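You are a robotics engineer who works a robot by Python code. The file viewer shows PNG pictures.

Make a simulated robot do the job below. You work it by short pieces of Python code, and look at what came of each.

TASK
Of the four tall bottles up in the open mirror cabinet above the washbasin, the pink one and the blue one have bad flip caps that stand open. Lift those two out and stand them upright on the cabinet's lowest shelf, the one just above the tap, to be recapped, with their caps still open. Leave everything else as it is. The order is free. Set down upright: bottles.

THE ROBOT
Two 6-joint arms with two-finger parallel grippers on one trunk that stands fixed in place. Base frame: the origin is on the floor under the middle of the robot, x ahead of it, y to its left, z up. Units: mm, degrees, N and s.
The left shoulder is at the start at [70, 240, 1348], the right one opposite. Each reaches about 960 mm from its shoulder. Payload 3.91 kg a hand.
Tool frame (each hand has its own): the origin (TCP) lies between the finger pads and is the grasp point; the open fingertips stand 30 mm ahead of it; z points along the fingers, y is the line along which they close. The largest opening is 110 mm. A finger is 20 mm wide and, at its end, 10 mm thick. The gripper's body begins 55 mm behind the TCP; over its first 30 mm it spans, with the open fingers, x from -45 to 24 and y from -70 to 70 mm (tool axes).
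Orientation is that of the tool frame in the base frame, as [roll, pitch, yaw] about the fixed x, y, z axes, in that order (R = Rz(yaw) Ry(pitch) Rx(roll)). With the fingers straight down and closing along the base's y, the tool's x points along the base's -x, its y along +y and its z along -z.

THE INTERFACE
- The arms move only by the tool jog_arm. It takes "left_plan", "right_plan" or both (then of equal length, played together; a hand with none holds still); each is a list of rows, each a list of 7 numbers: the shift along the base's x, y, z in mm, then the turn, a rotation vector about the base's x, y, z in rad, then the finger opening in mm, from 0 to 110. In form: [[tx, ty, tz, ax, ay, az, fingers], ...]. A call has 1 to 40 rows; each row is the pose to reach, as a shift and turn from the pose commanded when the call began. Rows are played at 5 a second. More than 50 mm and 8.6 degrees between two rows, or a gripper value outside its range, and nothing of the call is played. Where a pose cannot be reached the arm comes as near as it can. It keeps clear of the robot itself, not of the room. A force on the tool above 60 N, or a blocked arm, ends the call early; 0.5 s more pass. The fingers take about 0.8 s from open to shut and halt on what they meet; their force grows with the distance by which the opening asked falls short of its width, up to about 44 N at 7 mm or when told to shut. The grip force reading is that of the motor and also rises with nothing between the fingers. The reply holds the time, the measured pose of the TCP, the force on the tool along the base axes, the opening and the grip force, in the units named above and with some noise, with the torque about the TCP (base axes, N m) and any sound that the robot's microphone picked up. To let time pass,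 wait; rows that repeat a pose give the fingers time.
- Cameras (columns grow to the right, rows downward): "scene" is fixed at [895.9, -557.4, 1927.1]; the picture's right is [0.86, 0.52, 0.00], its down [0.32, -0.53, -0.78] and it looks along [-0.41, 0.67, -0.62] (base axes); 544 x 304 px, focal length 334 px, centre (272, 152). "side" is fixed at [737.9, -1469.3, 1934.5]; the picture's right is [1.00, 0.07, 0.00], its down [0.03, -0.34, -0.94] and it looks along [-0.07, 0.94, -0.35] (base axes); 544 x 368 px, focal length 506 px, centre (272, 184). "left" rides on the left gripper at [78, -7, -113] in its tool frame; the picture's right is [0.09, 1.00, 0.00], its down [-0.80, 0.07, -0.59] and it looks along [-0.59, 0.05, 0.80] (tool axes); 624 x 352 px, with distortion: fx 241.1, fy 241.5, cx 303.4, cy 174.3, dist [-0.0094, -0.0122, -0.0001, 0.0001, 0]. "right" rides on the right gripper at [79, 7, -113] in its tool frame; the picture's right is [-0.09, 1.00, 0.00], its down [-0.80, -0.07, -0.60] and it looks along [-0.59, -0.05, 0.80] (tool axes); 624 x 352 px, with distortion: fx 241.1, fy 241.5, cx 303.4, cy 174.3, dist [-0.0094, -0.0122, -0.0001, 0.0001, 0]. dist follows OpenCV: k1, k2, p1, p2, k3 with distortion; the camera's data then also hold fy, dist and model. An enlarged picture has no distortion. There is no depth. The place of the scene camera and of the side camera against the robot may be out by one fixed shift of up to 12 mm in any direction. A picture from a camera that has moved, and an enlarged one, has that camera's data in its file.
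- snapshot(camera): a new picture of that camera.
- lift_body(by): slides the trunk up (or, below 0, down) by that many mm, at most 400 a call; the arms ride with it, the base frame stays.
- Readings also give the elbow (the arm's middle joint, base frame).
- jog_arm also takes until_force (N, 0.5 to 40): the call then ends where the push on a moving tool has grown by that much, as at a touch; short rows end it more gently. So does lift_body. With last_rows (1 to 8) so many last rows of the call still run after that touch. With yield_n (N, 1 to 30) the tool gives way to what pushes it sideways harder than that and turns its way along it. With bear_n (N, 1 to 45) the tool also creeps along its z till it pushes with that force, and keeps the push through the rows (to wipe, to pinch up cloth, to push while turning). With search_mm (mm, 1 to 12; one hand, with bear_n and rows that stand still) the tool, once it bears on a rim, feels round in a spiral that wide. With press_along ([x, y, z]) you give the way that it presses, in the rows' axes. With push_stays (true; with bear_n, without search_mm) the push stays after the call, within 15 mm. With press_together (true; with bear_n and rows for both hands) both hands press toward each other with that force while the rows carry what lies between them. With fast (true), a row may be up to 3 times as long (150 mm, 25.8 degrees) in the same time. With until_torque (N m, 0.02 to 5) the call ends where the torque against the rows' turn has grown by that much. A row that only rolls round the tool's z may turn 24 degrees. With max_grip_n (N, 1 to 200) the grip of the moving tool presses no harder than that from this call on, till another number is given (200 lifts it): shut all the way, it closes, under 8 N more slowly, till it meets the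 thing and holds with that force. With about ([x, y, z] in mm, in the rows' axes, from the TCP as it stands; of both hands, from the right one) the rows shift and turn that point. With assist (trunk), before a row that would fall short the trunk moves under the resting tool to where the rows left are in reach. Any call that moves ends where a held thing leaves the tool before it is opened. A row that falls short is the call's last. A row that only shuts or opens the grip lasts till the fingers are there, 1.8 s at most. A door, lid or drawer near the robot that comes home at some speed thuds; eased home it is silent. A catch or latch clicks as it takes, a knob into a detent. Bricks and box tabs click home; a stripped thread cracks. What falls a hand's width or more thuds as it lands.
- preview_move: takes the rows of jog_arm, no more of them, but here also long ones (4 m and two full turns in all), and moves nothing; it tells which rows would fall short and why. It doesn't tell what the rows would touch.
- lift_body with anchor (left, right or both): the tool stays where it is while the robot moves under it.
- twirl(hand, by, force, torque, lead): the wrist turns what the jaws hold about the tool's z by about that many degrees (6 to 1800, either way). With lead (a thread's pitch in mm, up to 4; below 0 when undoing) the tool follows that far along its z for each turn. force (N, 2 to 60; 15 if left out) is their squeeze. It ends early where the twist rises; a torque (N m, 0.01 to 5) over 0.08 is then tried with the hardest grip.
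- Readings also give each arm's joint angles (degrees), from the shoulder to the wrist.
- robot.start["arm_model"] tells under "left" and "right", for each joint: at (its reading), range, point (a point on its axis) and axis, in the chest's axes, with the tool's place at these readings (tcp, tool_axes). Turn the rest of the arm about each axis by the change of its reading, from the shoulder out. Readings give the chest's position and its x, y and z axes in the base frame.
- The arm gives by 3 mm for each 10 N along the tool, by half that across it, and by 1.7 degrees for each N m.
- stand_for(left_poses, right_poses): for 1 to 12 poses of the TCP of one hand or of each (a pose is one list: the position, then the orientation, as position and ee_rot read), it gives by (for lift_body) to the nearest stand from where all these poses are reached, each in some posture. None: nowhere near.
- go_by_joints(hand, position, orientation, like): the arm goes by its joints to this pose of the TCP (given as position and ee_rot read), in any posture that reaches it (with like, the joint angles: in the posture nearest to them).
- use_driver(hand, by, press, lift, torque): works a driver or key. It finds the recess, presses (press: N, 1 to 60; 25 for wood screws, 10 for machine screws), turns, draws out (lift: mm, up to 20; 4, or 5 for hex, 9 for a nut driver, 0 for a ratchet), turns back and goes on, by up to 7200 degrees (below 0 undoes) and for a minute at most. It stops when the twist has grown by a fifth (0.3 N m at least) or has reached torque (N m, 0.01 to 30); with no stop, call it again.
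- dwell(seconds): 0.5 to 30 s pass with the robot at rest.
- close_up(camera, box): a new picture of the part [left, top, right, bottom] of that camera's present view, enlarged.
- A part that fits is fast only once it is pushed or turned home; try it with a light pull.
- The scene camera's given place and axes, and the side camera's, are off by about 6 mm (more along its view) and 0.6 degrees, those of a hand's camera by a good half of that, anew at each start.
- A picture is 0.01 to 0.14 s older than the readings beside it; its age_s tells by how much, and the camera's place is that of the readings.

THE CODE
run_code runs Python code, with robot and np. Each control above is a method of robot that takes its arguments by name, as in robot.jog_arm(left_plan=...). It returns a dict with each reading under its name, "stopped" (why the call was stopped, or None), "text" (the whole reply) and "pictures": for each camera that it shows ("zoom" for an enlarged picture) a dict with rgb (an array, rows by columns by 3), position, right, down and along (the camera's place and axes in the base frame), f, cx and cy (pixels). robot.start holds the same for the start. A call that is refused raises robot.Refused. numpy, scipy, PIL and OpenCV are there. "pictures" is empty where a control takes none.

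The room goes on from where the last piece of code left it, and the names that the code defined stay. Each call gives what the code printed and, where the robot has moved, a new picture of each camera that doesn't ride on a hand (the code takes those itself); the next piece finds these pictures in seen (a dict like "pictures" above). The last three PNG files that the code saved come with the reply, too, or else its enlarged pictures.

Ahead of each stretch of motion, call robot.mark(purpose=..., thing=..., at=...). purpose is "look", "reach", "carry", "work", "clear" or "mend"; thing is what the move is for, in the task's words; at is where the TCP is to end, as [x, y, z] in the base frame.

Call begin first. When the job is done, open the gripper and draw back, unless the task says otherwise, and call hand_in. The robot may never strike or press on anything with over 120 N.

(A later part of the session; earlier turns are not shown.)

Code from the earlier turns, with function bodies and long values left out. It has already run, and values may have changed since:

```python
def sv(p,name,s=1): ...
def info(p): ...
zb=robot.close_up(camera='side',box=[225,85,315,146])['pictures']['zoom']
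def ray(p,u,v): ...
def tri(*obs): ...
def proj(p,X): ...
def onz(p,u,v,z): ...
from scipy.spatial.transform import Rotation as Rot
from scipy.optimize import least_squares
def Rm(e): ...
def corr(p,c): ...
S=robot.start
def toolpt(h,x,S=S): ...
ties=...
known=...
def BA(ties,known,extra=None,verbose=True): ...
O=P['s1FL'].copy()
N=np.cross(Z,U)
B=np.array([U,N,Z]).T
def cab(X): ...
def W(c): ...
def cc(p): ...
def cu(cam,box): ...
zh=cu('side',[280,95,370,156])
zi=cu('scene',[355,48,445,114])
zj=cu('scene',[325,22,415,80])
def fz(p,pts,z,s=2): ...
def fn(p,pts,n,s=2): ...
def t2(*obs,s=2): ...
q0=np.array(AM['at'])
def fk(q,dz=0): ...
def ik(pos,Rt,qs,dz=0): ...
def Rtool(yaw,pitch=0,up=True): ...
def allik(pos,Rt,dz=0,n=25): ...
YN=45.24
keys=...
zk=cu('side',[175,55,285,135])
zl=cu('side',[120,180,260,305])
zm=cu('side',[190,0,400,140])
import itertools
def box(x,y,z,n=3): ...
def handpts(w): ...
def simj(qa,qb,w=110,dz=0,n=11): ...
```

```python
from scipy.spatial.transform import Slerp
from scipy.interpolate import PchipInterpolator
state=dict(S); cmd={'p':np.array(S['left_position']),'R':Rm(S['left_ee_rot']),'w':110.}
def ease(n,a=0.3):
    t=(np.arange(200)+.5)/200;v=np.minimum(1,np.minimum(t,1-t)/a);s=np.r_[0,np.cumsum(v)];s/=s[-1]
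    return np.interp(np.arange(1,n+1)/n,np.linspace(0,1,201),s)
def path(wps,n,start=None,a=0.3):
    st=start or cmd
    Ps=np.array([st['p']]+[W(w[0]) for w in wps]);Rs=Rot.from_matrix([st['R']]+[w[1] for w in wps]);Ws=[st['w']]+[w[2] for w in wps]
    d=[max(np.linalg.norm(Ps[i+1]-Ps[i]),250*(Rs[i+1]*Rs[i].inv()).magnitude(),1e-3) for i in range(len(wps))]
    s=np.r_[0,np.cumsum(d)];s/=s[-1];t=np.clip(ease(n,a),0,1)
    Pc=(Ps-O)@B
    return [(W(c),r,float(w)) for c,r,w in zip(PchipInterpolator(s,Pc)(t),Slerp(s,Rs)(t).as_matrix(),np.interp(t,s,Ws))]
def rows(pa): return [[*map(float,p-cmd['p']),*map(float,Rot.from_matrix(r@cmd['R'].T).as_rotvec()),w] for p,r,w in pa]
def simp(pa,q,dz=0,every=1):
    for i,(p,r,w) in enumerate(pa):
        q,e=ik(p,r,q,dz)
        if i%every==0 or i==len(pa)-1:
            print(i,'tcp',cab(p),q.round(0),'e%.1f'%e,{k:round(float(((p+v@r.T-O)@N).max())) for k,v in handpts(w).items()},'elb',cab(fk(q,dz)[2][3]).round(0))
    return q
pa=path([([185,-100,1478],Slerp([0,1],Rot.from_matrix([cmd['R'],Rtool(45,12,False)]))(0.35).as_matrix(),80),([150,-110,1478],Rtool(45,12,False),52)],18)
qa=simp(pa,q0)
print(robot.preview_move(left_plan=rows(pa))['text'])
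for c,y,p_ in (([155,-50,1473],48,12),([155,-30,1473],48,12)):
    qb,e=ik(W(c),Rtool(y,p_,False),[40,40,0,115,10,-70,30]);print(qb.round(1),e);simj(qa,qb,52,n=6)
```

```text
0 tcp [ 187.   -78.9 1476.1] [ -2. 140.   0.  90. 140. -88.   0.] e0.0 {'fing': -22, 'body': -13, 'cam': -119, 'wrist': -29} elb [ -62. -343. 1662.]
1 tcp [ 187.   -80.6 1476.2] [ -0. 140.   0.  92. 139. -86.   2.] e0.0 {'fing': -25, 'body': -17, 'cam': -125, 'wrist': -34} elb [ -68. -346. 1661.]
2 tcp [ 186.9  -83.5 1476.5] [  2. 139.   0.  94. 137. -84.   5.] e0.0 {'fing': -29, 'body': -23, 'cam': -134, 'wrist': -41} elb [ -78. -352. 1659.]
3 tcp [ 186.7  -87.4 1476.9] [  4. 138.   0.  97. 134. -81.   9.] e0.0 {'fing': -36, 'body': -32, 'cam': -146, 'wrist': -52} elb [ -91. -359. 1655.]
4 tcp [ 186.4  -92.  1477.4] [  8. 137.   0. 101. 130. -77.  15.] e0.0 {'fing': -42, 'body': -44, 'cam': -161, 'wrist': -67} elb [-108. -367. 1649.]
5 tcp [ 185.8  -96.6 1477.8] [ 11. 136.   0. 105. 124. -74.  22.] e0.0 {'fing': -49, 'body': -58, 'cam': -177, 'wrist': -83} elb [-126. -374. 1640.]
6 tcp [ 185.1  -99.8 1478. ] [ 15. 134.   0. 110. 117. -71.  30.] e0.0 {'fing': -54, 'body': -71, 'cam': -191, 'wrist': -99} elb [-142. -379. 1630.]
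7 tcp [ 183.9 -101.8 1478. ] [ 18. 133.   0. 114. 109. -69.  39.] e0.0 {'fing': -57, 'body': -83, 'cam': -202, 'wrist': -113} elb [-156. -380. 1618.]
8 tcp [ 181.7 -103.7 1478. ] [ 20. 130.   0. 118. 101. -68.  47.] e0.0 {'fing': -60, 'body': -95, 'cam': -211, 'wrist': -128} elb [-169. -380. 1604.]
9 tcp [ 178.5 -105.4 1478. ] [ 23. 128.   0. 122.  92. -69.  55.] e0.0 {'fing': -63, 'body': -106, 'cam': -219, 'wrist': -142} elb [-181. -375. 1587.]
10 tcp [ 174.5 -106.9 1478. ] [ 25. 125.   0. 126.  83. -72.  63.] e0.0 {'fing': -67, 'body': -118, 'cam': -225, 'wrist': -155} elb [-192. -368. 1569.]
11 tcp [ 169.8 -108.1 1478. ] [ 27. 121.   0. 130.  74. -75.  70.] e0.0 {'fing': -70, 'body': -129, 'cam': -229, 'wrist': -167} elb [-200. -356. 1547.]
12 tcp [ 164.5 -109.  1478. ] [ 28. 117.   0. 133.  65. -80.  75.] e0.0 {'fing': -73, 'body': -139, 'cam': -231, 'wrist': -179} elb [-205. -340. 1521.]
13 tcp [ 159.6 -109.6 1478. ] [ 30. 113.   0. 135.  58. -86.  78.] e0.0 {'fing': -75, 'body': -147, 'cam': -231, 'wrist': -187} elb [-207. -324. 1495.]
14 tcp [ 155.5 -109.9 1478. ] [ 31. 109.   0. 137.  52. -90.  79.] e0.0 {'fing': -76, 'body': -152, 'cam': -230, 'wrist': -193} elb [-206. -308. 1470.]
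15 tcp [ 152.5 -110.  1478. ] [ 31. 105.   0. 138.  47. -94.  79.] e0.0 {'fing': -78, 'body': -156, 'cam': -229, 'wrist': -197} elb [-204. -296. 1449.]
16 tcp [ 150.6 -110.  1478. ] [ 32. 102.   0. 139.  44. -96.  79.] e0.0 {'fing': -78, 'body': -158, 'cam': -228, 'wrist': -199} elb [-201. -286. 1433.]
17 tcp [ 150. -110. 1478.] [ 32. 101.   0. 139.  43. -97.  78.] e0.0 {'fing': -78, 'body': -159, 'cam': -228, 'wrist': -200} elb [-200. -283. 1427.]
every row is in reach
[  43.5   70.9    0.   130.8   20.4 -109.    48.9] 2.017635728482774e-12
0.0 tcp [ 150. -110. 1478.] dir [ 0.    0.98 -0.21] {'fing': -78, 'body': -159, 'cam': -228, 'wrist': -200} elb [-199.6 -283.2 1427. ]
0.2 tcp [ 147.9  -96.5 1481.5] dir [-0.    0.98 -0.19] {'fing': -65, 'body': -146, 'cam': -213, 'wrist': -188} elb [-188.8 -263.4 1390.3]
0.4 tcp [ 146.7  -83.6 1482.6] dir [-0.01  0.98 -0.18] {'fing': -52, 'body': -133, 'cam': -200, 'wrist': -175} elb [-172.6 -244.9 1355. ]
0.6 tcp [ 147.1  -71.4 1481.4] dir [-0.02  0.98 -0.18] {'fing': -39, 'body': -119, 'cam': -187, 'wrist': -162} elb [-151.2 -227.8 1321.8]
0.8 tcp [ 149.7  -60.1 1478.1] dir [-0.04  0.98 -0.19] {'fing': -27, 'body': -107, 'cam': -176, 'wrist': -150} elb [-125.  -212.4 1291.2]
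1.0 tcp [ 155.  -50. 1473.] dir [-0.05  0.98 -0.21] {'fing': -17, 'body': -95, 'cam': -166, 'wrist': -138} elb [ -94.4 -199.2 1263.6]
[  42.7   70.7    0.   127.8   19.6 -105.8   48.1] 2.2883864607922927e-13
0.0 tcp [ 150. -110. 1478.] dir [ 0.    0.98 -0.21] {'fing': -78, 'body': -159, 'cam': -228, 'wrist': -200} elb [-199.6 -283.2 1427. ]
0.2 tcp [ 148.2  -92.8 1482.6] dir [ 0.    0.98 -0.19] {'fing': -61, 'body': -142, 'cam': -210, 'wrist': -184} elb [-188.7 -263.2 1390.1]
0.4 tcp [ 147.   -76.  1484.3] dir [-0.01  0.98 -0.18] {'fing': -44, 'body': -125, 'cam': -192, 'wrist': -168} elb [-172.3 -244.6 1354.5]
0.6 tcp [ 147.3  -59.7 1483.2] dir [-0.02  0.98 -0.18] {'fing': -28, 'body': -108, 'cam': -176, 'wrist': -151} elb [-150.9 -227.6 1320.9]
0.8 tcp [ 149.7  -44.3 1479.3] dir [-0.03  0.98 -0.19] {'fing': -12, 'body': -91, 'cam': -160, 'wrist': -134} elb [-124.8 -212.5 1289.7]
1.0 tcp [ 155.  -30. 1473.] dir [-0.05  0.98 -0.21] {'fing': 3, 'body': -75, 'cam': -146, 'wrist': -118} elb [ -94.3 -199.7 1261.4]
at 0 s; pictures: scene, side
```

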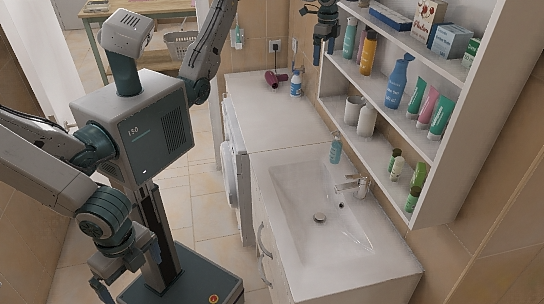

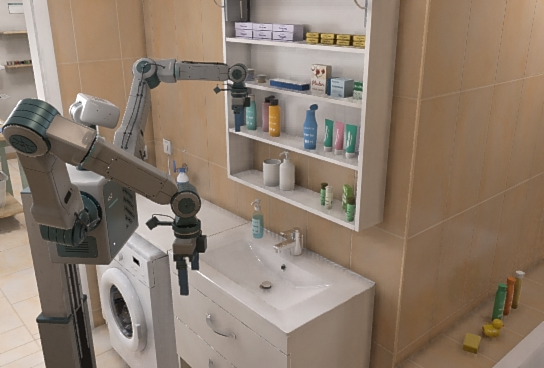

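```python
def show(r):
    global state
    state=r
    print('stopped',r['stopped'],'| t',r['clock'],'tcp',cab(r['left_position']),'F',(B.T@np.array(r['left_ft_force'])).round(1),'T',r['left_torque'],'w',r['left_grip_width'],'gf',r['left_finger_force'])
    z=Rm(r['left_ee_rot'])[:,2];y=Rm(r['left_ee_rot'])[:,1]
    print('  yaw %.1f pitch %.1f roll %.1f'%(np.degrees(np.arctan2(z[1],z[0])),-np.degrees(np.arcsin(z[2])),np.degrees(np.arcsin(y[2]))),'q',r['left_joint angles'],'elbow',cab(r['left_elbow']),'chest',r['chest position'])
    for l in r['text'].splitlines():
        if 'sound' in l.lower() or 'heard' in l.lower(): print(l)
def go(pa,**k):
    r=robot.jog_arm(left_plan=rows(pa),**k)
    if r['stopped']: cmd.update(p=np.array(r['left_position']),R=Rm(r['left_ee_rot']),w=pa[-1][2])
    else: cmd.update(p=pa[-1][0],R=pa[-1][1],w=pa[-1][2])
    show(r);return r
def snap(cam='left'):
    p=robot.snapshot(camera=cam)['pictures'][cam];p['cam']=cam;return p
robot.mark(purpose='reach',thing='pink bottle',at=W([152,88,1471]).round(1).tolist())
r=go(pa)
print(r['text'])
h1=snap();sv(h1,'h1.png',2)
```

```text
stopped None | t 4.7 tcp [ 150.  -110.1 1477.1] F [ 0.1 -0.8 -1.2] T [-0.05, -0.02, 0.01] w 53.3 gf 0.1
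  yaw 44.8 pitch 12.0 roll -0.1 q [33.7, 100.3, 0.0, 139.8, 42.7, -98.3, 77.4] elbow [-199.  -277.9 1421.2] chest [3.0, 1.0, 1347.1]
clock: 4.7
left_position: [413.2, 517.5, 1477.1]
left_ee_rot: [-179.3, 78.0, -134.5]
left_ft_force: [-0.5, -0.7, -1.2]
left_torque: [-0.05, -0.02, 0.01]
left_grip_width: 53.3
left_finger_force: 0.1
left_joint angles: [33.7, 100.3, 0.0, 139.8, 42.7, -98.3, 77.4]
left_elbow: [47.3, 644.1, 1421.2]
right_position: [449.8, -377.5, 1294.8]
right_ee_rot: [-179.9, -0.1, -179.9]
right_ft_force: [-0.4, -0.3, 0.2]
right_torque: [-0.01, 0.0, 0.03]
right_grip_width: 109.9
right_finger_force: 0.1
right_joint angles: [-11.3, 146.7, 0.0, 119.3, -41.1, 55.1, -160.9]
right_elbow: [155.9, -463.0, 1678.4]
left joints allow a turn about the tool's z of: [250.0, -90.0]
trunk travel left (down, up): [-843.0, 97.0]
chest position: [3.0, 1.0, 1347.1]
chest axes: [[1.0, 0.0, -0.002], [0.0, 1.0, -0.0008], [0.002, 0.0008, 1.0]]
at 5 s; pictures: scene, side, h1.png
```

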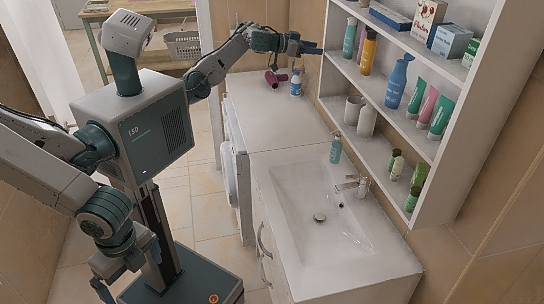

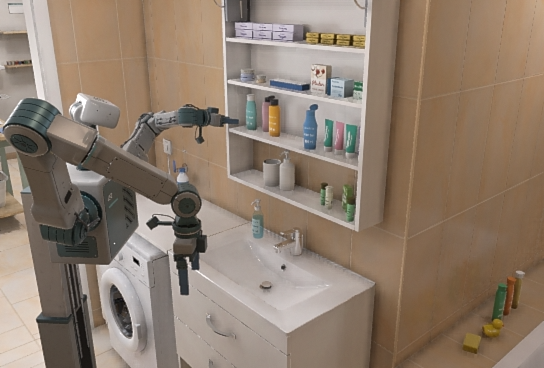

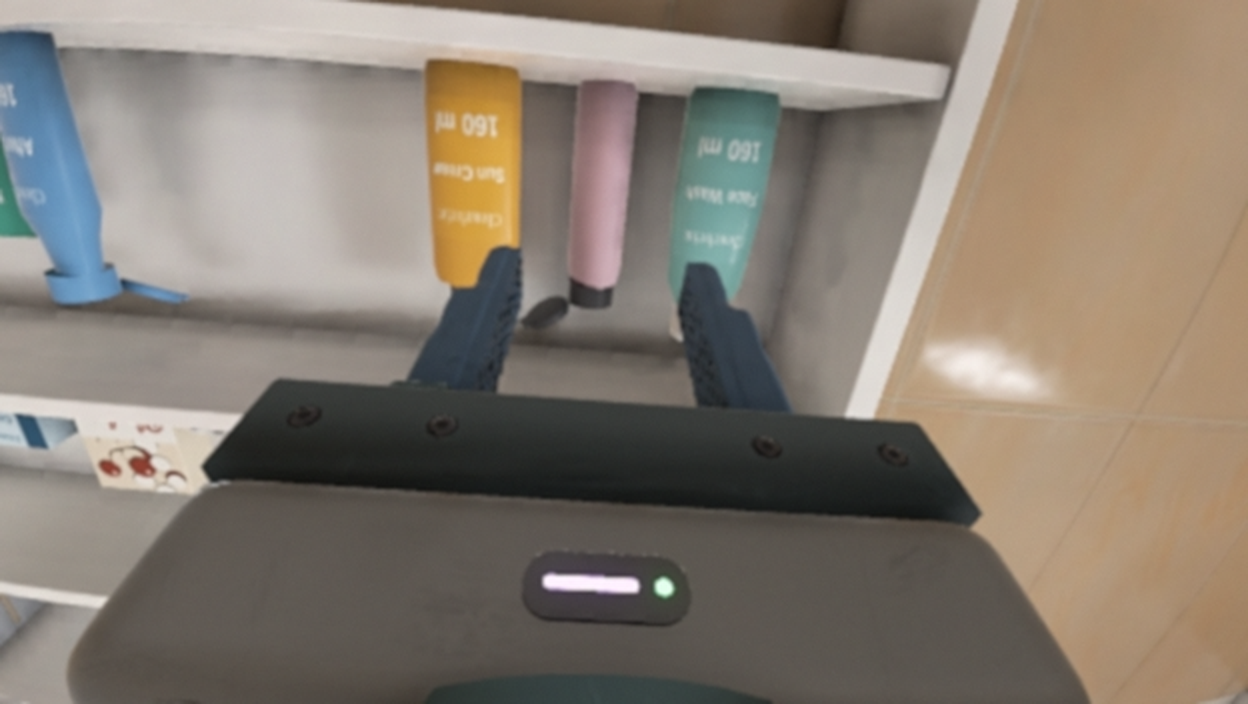

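```python
ha=cu('left',[195,15,490,180]);sv(ha,'ha.png',2)
hb=cu('left',[0,5,150,170]);sv(hb,'hb.png',2)
zn=cu('scene',[280,15,380,75]);sv(zn,'zn.png',2)
```

```text
at 5 s; pictures: ha.png, hb.png, zn.png
```

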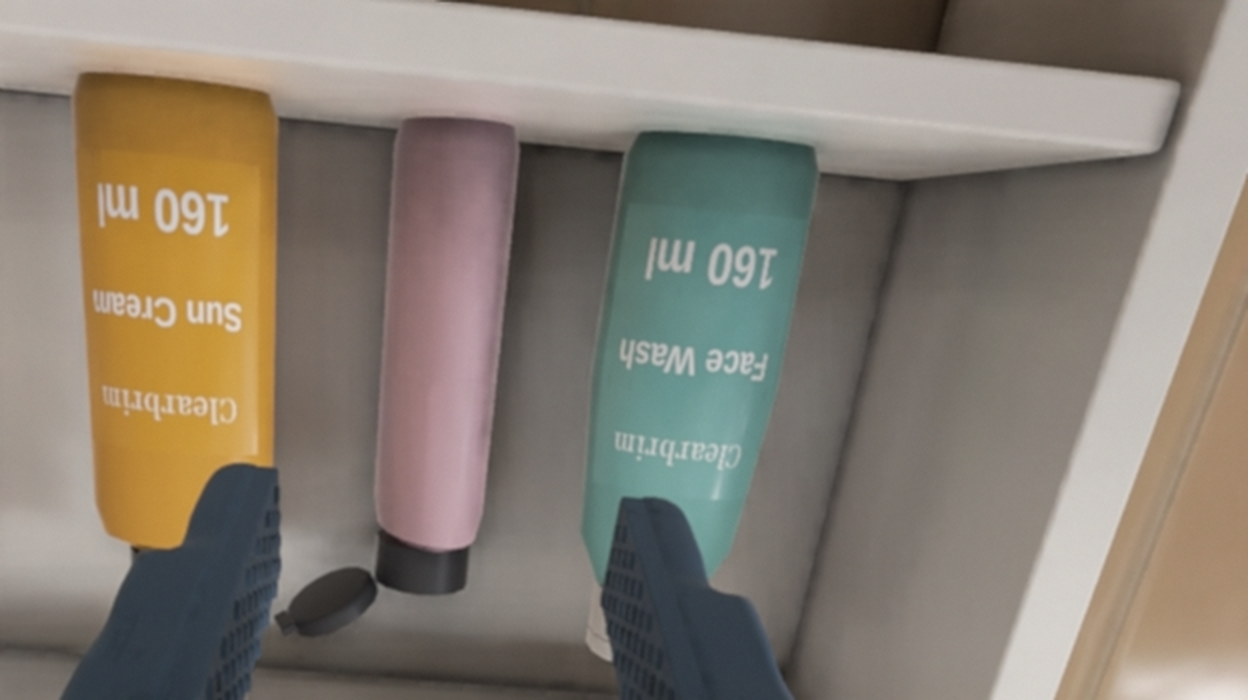

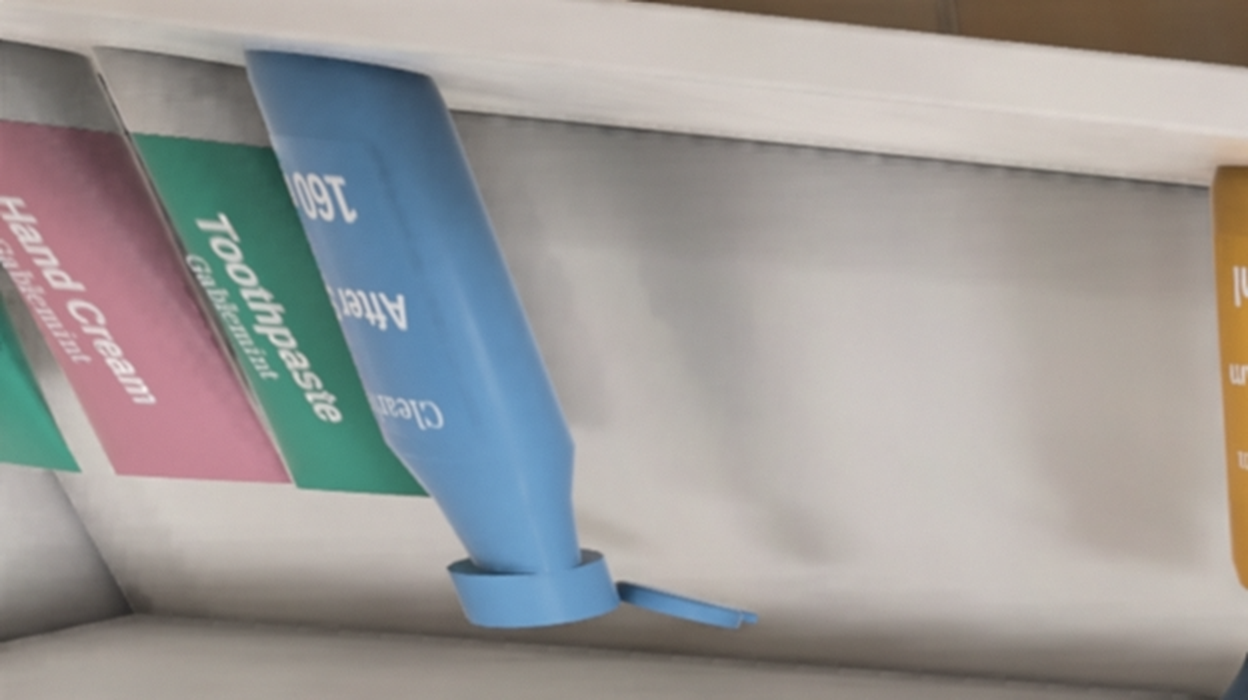

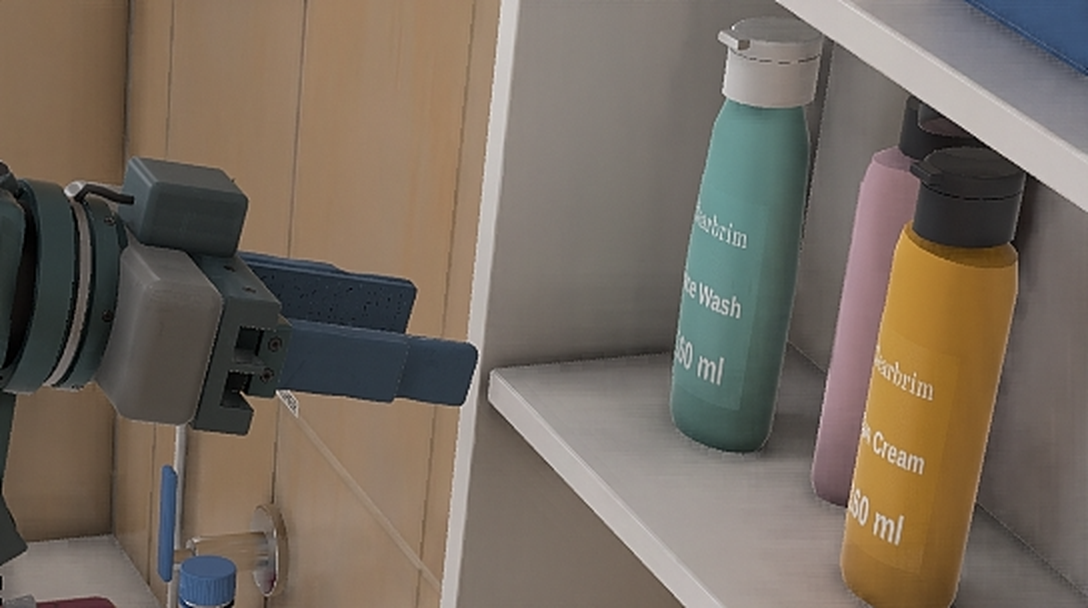

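```python
S1=state
ties['s2FL'].append((ha,1162/2,152/2));ties['s2FLb'].append((ha,1180/2,81/2))
hw=53.3/2
known+=[(toolpt('left',[10,-hw,30],S1),ha,278/2,466/2,1.),(toolpt('left',[10,hw,30],S1),ha,622/2,497/2,1.),
 (toolpt('left',[-10,hw,30],S1),zn,417/2,286/2,1.5),(toolpt('left',[10,-hw-8,30],S1),zn,466/2,406/2,2)]
C,P=BA(ties,known);print()
for k in C: print(k,C[k].round(2))
for k in ('s2FL','s2FLb','s1FL','s1FR','orange','blue'): print(k,cab(P[k]))
print('pink edges',fn(ha,[(394,160),(385,320),(376,490),(517,170),(501,330),(484,500)],100).tolist())
print('pink cap',fn(ha,[(377,578),(465,586),(380,535),(469,545)],100).tolist())
print('orange edge',fn(ha,[(277,150),(276,300),(274,450),(76,150),(86,330)],70).tolist())
print('green edge',fn(ha,[(620,190),(597,350),(582,520),(812,200),(780,380)],70).tolist())
print('pink lid centre',t2((ha,333,601),(zb,557,150)),'tab',t2((ha,283,623),(zb,577,133)))
print('blue lid centre',t2((hb,682,606),(zh,410,148),(zi,632,72)),'tab',t2((hb,752,618),(zh,437,110)))
print('blue cap top centre',t2((hb,543,612),(zh,373,191),(zi,569,123)))
# silhouette fit of cross-sections
def fitsec(obs,zref,x0,pw=2.5):
    ls=[]
    for p,u,v,sg in obs:
        o,d=ray(cc(p),u/2,v/2);o=B.T@(o-O);d=B.T@d
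        nn=np.array([d[1],-d[0]]);nn/=np.linalg.norm(nn);ls.append((sg*nn,sg*nn@o[:2]))
    qq=pw/(pw-1)
    def f(x):
        c=x[:2];a,b,th=x[2:];e1=np.array([np.cos(np.radians(th)),np.sin(np.radians(th))]);e2=np.array([-e1[1],e1[0]])
        return [n@c+(abs(a*n@e1)**qq+abs(b*n@e2)**qq)**(1/qq)-h for n,h in ls]+list((x-x0)*[.01,.01,.1,.1,.01])
    s=least_squares(f,np.array(x0,float));return s.x.round(1),s.fun.round(1)
print('orange',fitsec([(ha,276,300,-1),(ha,85,310,1),(zb,532,430,-1),(zb,668,430,1),(zj,460,350,-1),(zj,584,380,1)],0,np.array([232,70,24,17,0])))
print('pink',fitsec([(ha,501,330,-1),(ha,385,320,1),(zb,451,390,-1),(zj,428,260,-1)],0,np.array([150,100,24,17,68])))
print('blue',fitsec([(hb,574,448,-1),(hb,385,440,1),(zh,285,355,-1),(zh,455,362,1),(zi,445,268,-1),(zi,609,305,1)],0,np.array([467,43,26,17,26])))
```

```text
s2FL scene 1.2; s2FL side 0.5; s2FL left 0.6; s2FL left 0.8; s2FLb scene 0.4; s2FLb side 0.2; s2FLb left 0.8; s2FLb left 1.0; s1FL scene 0.3; s1FL side 0.1; s1FL left 0.4; s1FR scene 0.5; s1FR side 0.2; s1FR right 0.5; pFR scene 0.4; pFR side 0.1; pFR right 0.4; pBR scene 0.4; pBR side 0.8; drain scene 0.6; drain side 0.7; drain left 0.1; drain right 0.2; over scene 0.9; over side 0.3; over left 0.6; over right 0.7; bFR scene 1.1; bFR side 0.3; bFR right 0.8; bFR left 0.7; orange scene 0.3; orange side 0.3; blue scene 0.0; blue side 0.0; lotion scene 0.1; lotion side 0.1; shampoo scene 0.4; shampoo side 0.4; gel scene 0.5; gel side 0.9; gel right 0.3; known scene 1.4; known side 0.4; known scene 1.2; known side 0.4; known side 0.6; known side 0.7; known left 0.7; known left 2.2; known left 1.1; known left 2.4; known right 0.4; known right 0.7; known left 1.5; known left 1.8; known scene 3.1; known scene 0.8; 
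scene [-0.13  4.92 -0.05  0.1  -0.02 -0.35]
side [-0.1   6.76 -1.81  0.37  0.03  0.15]
left [ 2.13  1.7  -0.22  0.33 -0.36 -0.36]
right [-1.59  0.26 -0.34 -0.24  0.37  0.49]
s2FL [   2.1    2.9 1396.7]
s2FLb [   2.1    3.1 1384.6]
s1FL [   0.1    0.1 1179.1]
s1FR [ 740.5   -0.4 1179.3]
orange [ 233.7   67.2 1550.6]
blue [ 468.7   41.7 1544.1]
pink edges [[171.8, 100.0, 1409.7], [171.6, 100.0, 1455.5], [171.1, 100.0, 1510.8], [134.5, 100.0, 1409.0], [134.2, 100.0, 1455.2], [133.9, 100.0, 1511.0]]
pink cap [[168.9, 100.0, 1542.5], [137.4, 100.0, 1542.6], [168.8, 100.0, 1526.6], [137.4, 100.0, 1527.4]]
orange edge [[202.2, 70.0, 1411.7], [201.8, 70.0, 1450.4], [201.6, 70.0, 1493.8], [256.9, 70.0, 1416.8], [256.9, 70.0, 1463.7]]
green edge [[107.1, 70.0, 1412.8], [107.0, 70.0, 1455.5], [104.0, 70.0, 1507.0], [53.2, 70.0, 1410.3], [51.1, 70.0, 1459.0]]
pink lid centre (array([ 183.4,   92.3, 1549.8]), [0.1, 0.1]) tab (array([ 199.8,   87.5, 1558.1]), [0.5, 0.5])
blue lid centre (array([ 452.2,   72.8, 1550.7]), [0.5, 0.7, 0.8]) tab (array([ 445.7,   92. , 1560.3]), [1.0, 1.0])
blue cap top centre (array([ 467.7,   42.4, 1543.9]), [1.1, 0.4, 0.9])
orange (array([229.5,  71.4,  27.4,  14.6,   4.4]), array([ 0. ,  0. , -0.1, -0.1,  0.1,  0.1, -0. ,  0. ,  0.3, -0.2,  0. ]))
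pink (array([153.3,  99.4,  24. ,  17.1,  73.3]), array([-0. ,  0. ,  0. , -0. ,  0. , -0. , -0. ,  0. ,  0.1]))
blue (array([467.2,  42.9,  27.2,  15.5,  22.7]), array([ 0. ,  0. , -0. , -0. ,  0. ,  0. ,  0. , -0. ,  0.1, -0.2, -0. ]))
at 5 s; pictures: none, as the robot has not moved
```

```python
# finger thickness from the hand picture
Rt=Rm(S1['left_ee_rot']);pt=np.array(S1['left_position'])
for u,v in [(622,497),(680,508),(708,586),(750,600),(790,695),(655,695)]:
    o,d=ray(cc(ha),u/2,v/2);o=Rt.T@(o-pt);d=Rt.T@d;print((o+d*(10-o[0])/d[0]).round(1))
tp=W([154,-55,1480]);tR=Rtool(47,12,False)
qb,e=ik(tp,tR,[40,40,0,115,10,-70,30]);print(qb.round(1),e)
simj(np.array(state['left_joint angles']),qb,53,n=5)
r=robot.go_by_joints(hand='left',position=tp.tolist(),orientation=Rot.from_matrix(tR).as_euler('xyz',degrees=True).tolist(),like=qb.tolist())
show(r);cmd.update(p=tp,R=tR)
h2=snap();sv(h2,'h2.png',2)
```

```text
[10.  26.6 26. ]
[10.  35.3 23.9]
[10.  35.   0.8]
[10.  40.2 -2. ]
[ 10.   40.  -22.9]
[ 10.   23.7 -24.9]
[  44.7   71.7    0.   131.1   22.4 -109.1   48.8] 2.995971046051718e-13
0.0 tcp [ 148.8 -113.7 1478.7] dir [ 0.01  0.98 -0.21] {'fing': -82, 'body': -162, 'cam': -231, 'wrist': -204} elb [-198.7 -280.  1419.4]
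0.2 tcp [ 146.7  -97.6 1483.6] dir [ 0.    0.98 -0.19] {'fing': -66, 'body': -147, 'cam': -214, 'wrist': -189} elb [-183.9 -256.9 1377.3]
0.5 tcp [ 146.2  -82.2 1485.3] dir [-0.01  0.98 -0.18] {'fing': -51, 'body': -131, 'cam': -199, 'wrist': -174} elb [-161.7 -235.4 1337.7]
0.8 tcp [ 148.3  -67.9 1483.9] dir [-0.02  0.98 -0.19] {'fing': -36, 'body': -116, 'cam': -184, 'wrist': -159} elb [-132.5 -216.  1301.6]
1.0 tcp [ 154.  -55. 1480.] dir [-0.03  0.98 -0.21] {'fing': -22, 'body': -102, 'cam': -172, 'wrist': -144} elb [ -97.1 -199.3 1269.8]
stopped None | t 5.8 tcp [ 152.9  -54.4 1481.1] F [ 0.6 -0.3 -0.4] T [0.0, 0.02, 0.01] w 53.3 gf 0.0
  yaw 46.9 pitch 12.1 roll -0.1 q [23.3, 108.4, 0.0, 131.3, 41.2, -87.3, 83.3] elbow [-193.2 -295.1 1474.6] chest [2.5, 0.7, 1347.1]
at 6 s; pictures: scene, side, h2.png
```

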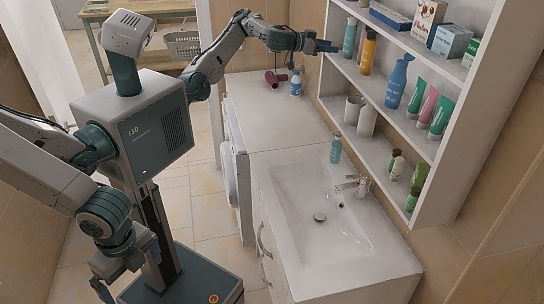

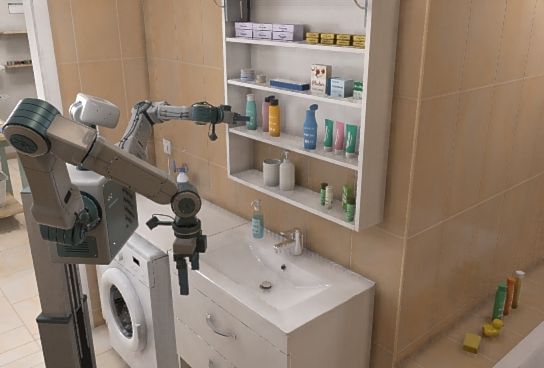

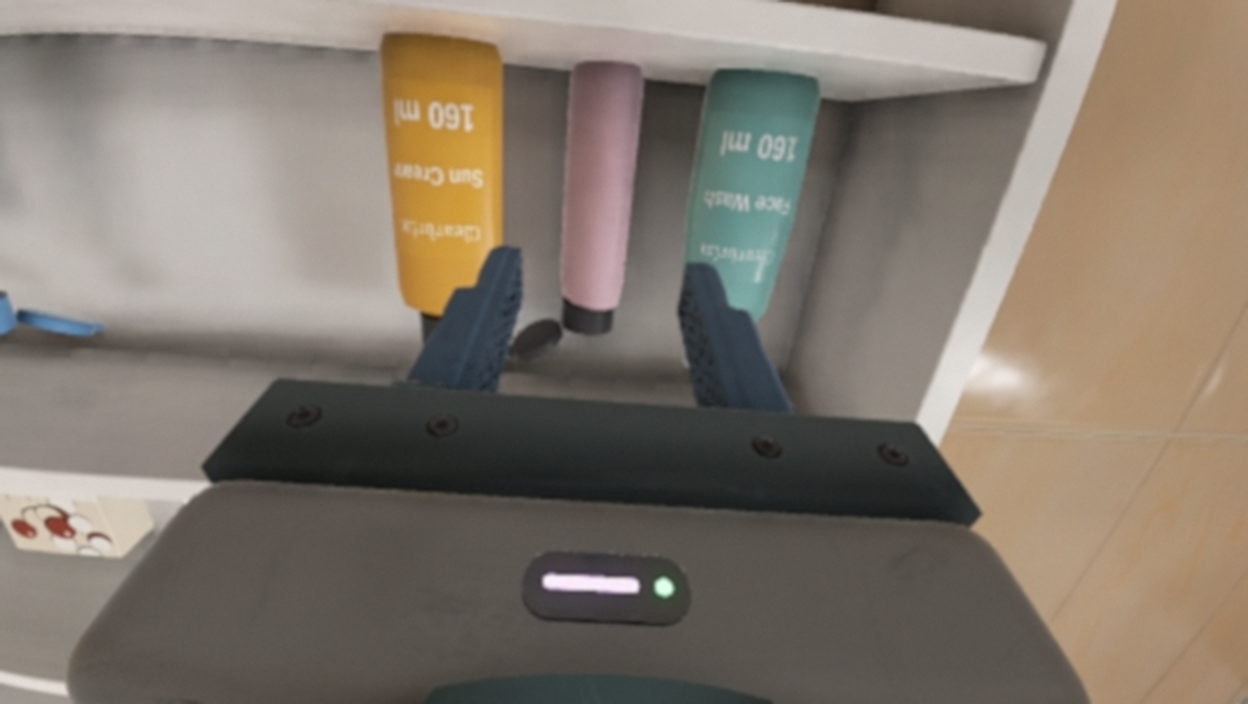

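```python
print(r['text'])
def pv(wps):
    pa=[(W(c),Rtool(y,p,False),50.) for c,y,p in wps]
    print(robot.preview_move(left_plan=rows(pa))['text'])
pv([([153,88,1475],45,12),([153,-45,1487],45,12),([300,-50,1487],45,12),([470,-50,1400],45,12),([470,-50,1270],45,12),([470,45,1258],45,12)])
pv([([153,88,1475],45,12),([153,-45,1487],45,12),([160,-50,1440],45,12),([200,-50,1380],45,12),([300,-50,1300],45,12),([470,-50,1270],45,12),([470,45,1258],45,12)])
pv([([300,-60,1485],10,12),([370,-10,1480],-15,15),([458,38,1480],-15,15)])
def pose(c,y,p): return W(c).tolist()+Rot.from_matrix(Rtool(y,p,False)).as_euler('xyz',degrees=True).tolist()
for ps in ([pose([458,38,1480],-15,15)],[pose([425,45,1258],45,12),pose([425,-50,1270],45,12)],[pose([105,-45,1270],45,12)]):
    print(robot.stand_for(left_poses=ps)['text'])
```

```text
clock: 5.8
left_position: [454.5, 555.0, 1481.1]
left_ee_rot: [-179.7, 77.9, -132.8]
left_ft_force: [0.2, -0.6, -0.4]
left_torque: [0.0, 0.02, 0.01]
left_grip_width: 53.3
left_finger_force: 0.0
left_joint angles: [23.3, 108.4, 0.0, 131.3, 41.2, -87.3, 83.3]
left_elbow: [39.2, 627.8, 1474.6]
right_position: [450.7, -377.4, 1294.8]
right_ee_rot: [-179.9, -0.1, -179.9]
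right_ft_force: [0.1, -0.3, 0.1]
right_torque: [0.01, 0.0, 0.0]
right_grip_width: 109.9
right_finger_force: 0.1
right_joint angles: [-11.3, 146.6, 0.0, 119.3, -41.1, 55.2, -160.8]
right_elbow: [160.4, -466.7, 1682.6]
trunk travel left (down, up): [-843.0, 97.0]
chest position: [2.5, 0.7, 1347.1]
chest axes: [[1.0, 0.0, -0.0016], [0.0, 1.0, -0.0006], [0.0016, 0.0006, 1.0]]
left hand would fall short: row 3, 4, 5, 6 (row 3: joint 2 at its end (1 is at the shoulder); short by 49.0 mm and 0.0 degrees; another posture of the arm reaches the last pose; with assist the robot looks for a place from which the rows are in reach)
left hand would fall short: row 3 (row 3: the arm can't take that pose from this posture; short by 21.0 mm and 0.0 degrees; another posture of the arm reaches the last pose; with assist the robot looks for a place from which the rows are in reach)
left hand would fall short: row 2, 3 (row 2: the arm can't take that pose from this posture; short by 8.0 mm and 2.0 degrees; another posture of the arm reaches the last pose; with assist the robot looks for a place from which the rows are in reach)
by: 0.0
by: 0.0
by: -300.0
at 6 s; pictures: scene, side
```

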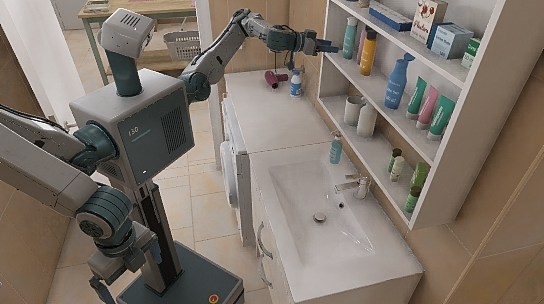

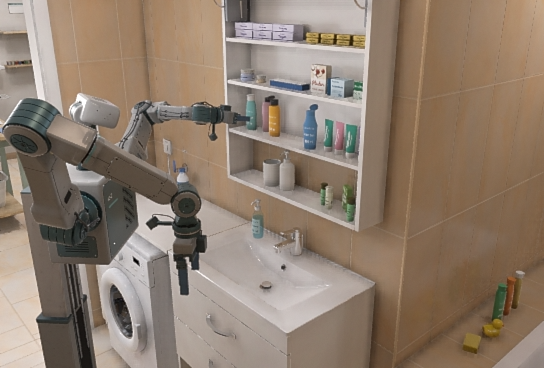

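```python
hc=cu('left',[175,5,470,170]);sv(hc,'hc.png',2)
print('pink',fn(h2,[(567,130),(562,240),(638,130),(628,245)],100).tolist())
print('orange',fn(h2,[(503,100),(502,220)],71).tolist(),'green',fn(h2,[(699,130),(687,230)],70).tolist())
print('s2FL',fn(h2,[(1036,80)],3))
pa=path([([153.5,0,1478],Rtool(45.5,12,False),47),([153.5,90,1477],Rtool(45,12,False),47)],11)
qa=simp(pa,np.array(state['left_joint angles']),every=2)
print(robot.preview_move(left_plan=rows(pa))['text'])
for c,y in (([153,-40,1489],45),([148,-45,1489],50),([135,0,1489],53),([120,50,1477],55),([137,-50,1480],55)):
    print(c,y,[np.round(v,1) for v in ik(W(c),Rtool(y,12,False),qa)])
```

```text
pink [[172.7, 100.0, 1429.2], [172.2, 100.0, 1488.1], [134.7, 100.0, 1425.7], [133.4, 100.0, 1487.8]]
orange [[202.3, 71.0, 1419.0], [202.5, 71.0, 1474.3]] green [[108.2, 70.0, 1423.3], [106.4, 70.0, 1471.2]]
s2FL [[   3.5    3.  1395.7]]
0 tcp [ 154.   -52.1 1479.9] [ 23. 108.   0. 131.  40. -87.  83.] e0.0 {'fing': -20, 'body': -99, 'cam': -169, 'wrist': -141} elb [-194. -294. 1472.]
2 tcp [ 153.7  -29.3 1478.9] [ 22. 106.   0. 127.  39. -84.  81.] e0.0 {'fing': 3, 'body': -77, 'cam': -147, 'wrist': -119} elb [-192. -286. 1461.]
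4 tcp [ 153.5    8.1 1477.9] [ 18. 107.   0. 122.  37. -78.  80.] e0.0 {'fing': 40, 'body': -40, 'cam': -110, 'wrist': -82} elb [-187. -283. 1466.]
6 tcp [ 153.5   45.7 1477.3] [ 12. 111.   0. 116.  38. -70.  83.] e0.0 {'fing': 77, 'body': -3, 'cam': -72, 'wrist': -45} elb [-176. -285. 1493.]
8 tcp [ 153.5   78.6 1477. ] [  7. 114.   0. 110.  38. -64.  86.] e0.0 {'fing': 110, 'body': 30, 'cam': -39, 'wrist': -12} elb [-161. -285. 1518.]
10 tcp [ 153.5   90.  1477. ] [  5. 116.   0. 108.  38. -61.  87.] e0.0 {'fing': 122, 'body': 41, 'cam': -28, 'wrist': 0} elb [-155. -284. 1526.]
every row is in reach
[153, -40, 1489] 45 [array([ 24.6, 105.7,   0. , 128.4,  40.5, -84.7,  78.6]), np.float64(0.0)]
[148, -45, 1489] 50 [array([ 19.7, 113.6,   0. , 128.7,  42.5, -85.4,  87.4]), np.float64(0.0)]
[135, 0, 1489] 53 [array([ 16. , 112.8,   0. , 121.8,  39.9, -82.7,  86.2]), np.float64(0.0)]
[120, 50, 1477] 55 [array([ 11.9, 110.5,   0. , 114.5,  36.3, -78.7,  84.9]), np.float64(0.0)]
[137, -50, 1480] 55 [array([ 18. , 114.2,   0. , 129.7,  41.9, -90.5,  90.8]), np.float64(0.0)]
at 6 s; pictures: scene, side, hc.png
```

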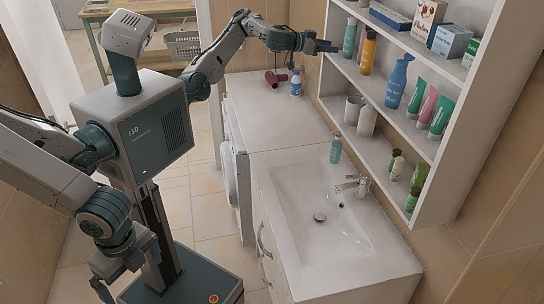

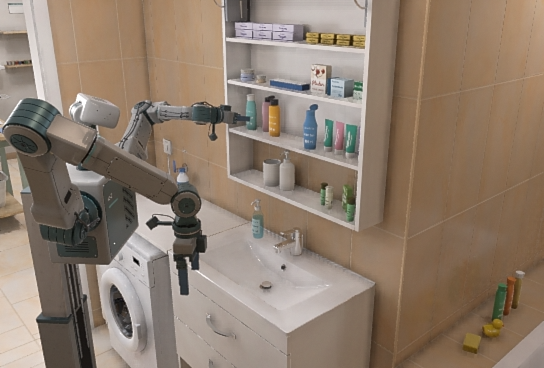

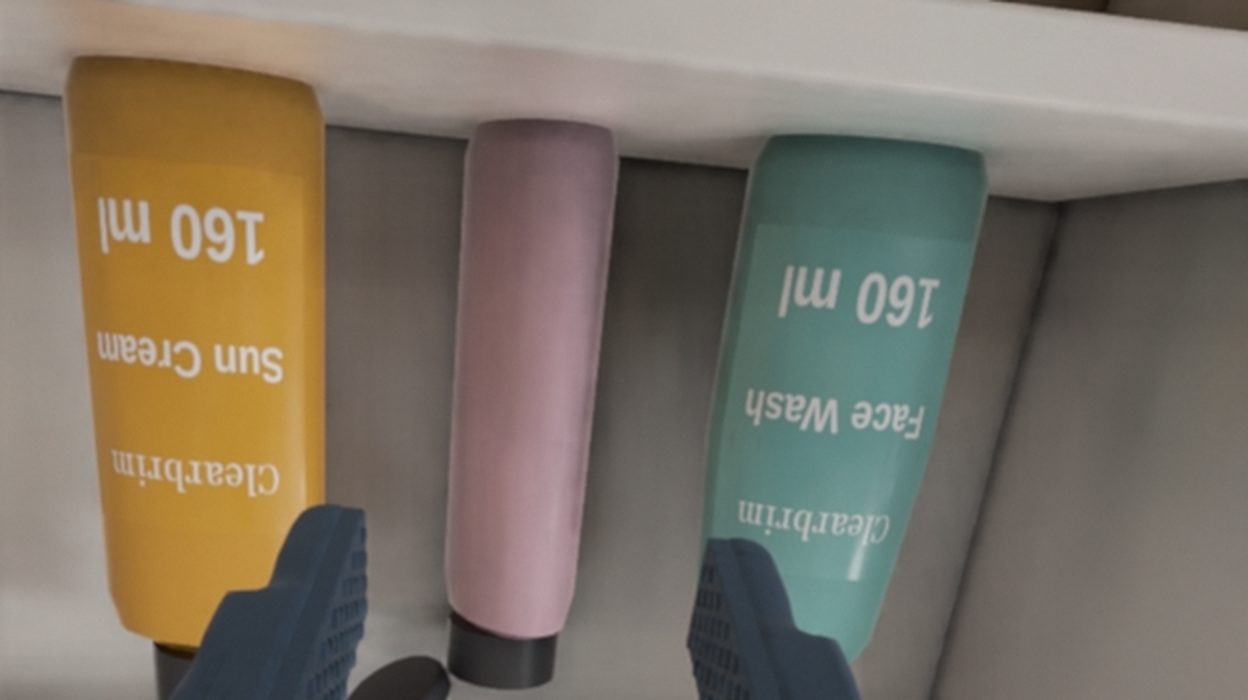

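```python
pa=path([([154,0,1478],Rtool(45.5,12,False),48),([154,90,1477],Rtool(45,12,False),48)],13)
robot.mark(purpose='reach',thing='pink bottle',at=W([154,90,1477]).round(1).tolist())
r=go(pa)
h3=snap();sv(h3,'h3.png',2)
zo=cu('side',[225,85,315,146]);sv(zo,'zo.png',2)
```

```text
stopped None | t 9.0 tcp [ 153.    90.9 1478. ] F [-0.2 -0.6 -0.4] T [0.01, 0.01, 0.03] w 47.0 gf 0.1
  yaw 45.4 pitch 12.2 roll -0.0 q [5.2, 115.9, 0.0, 108.3, 38.5, -61.8, 86.8] elbow [-154.  -283.7 1526.9] chest [3.0, 0.9, 1347.1]
at 9 s; pictures: scene, side, h3.png, zo.png
```

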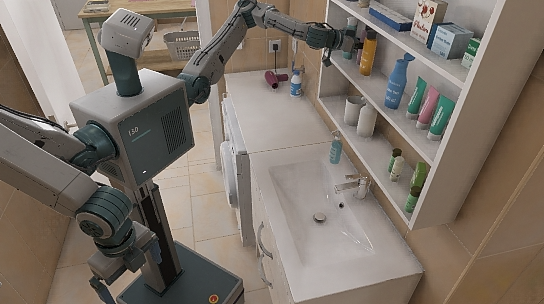

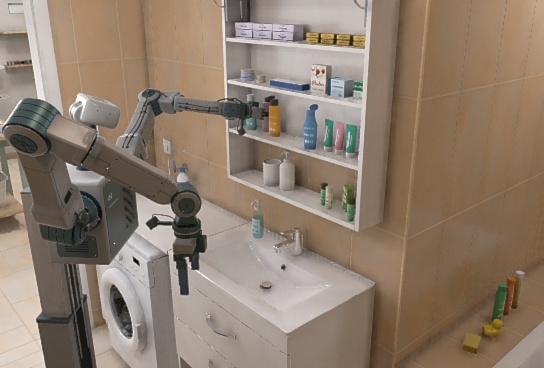

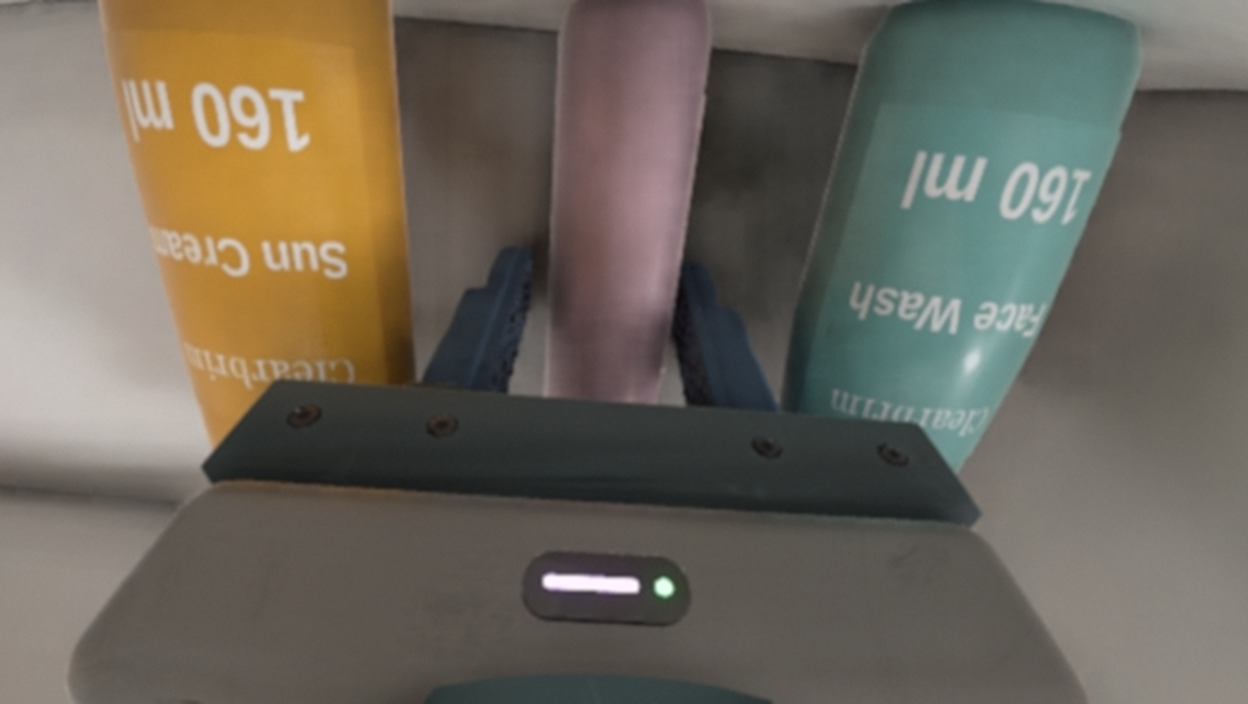

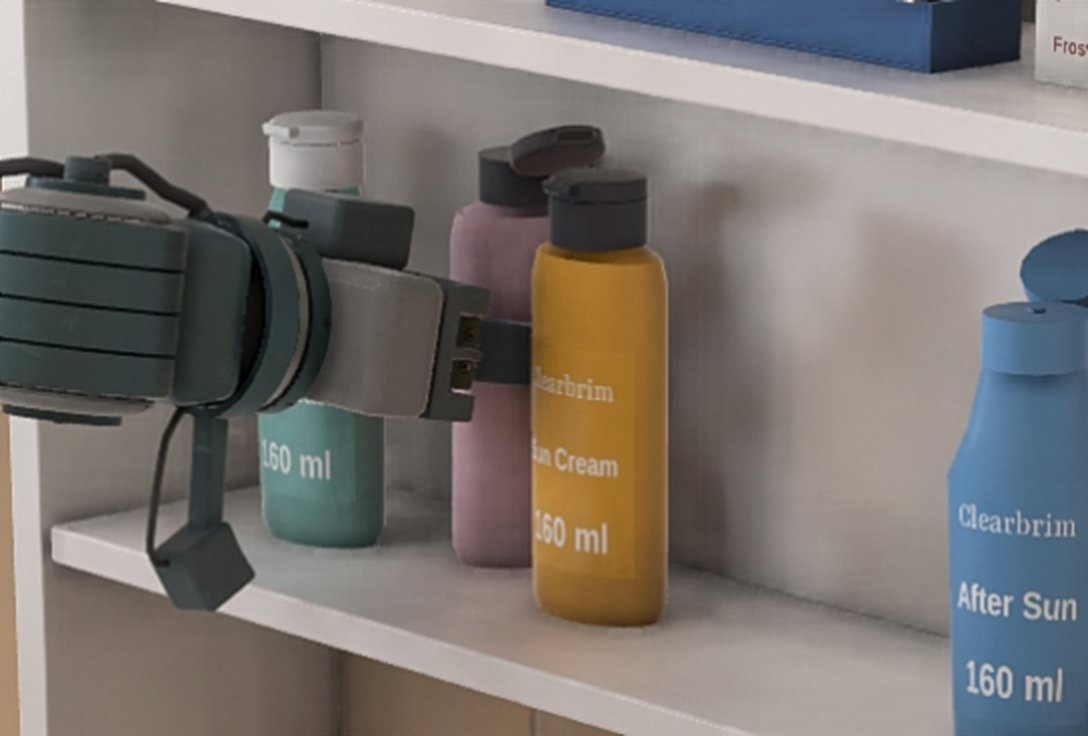

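```python
cmd['p']=W([152.9,90.7,1478.0])
r=go([(W([151.6,90.7,1478]),cmd['R'],48.),(W([151.6,90.7,1478]),cmd['R'],0.)],max_grip_n=16)
h4=snap();sv(h4,'h4.png',2)
zo=cu('side',[225,85,315,146]);sv(zo,'zo.png',2)
```

```text
stopped None | t 10.6 tcp [ 153.2   91.2 1476.5] F [-0.4  0.7  2.7] T [0.02, 0.01, -0.02] w 37.7 gf 13.2
  yaw 44.8 pitch 12.1 roll -0.0 q [6.1, 114.9, 0.0, 108.3, 38.2, -61.7, 85.5] elbow [-157.4 -283.7 1520.3] chest [2.8, 0.7, 1347.2]
at 11 s; pictures: scene, side, h4.png, zo.png
```

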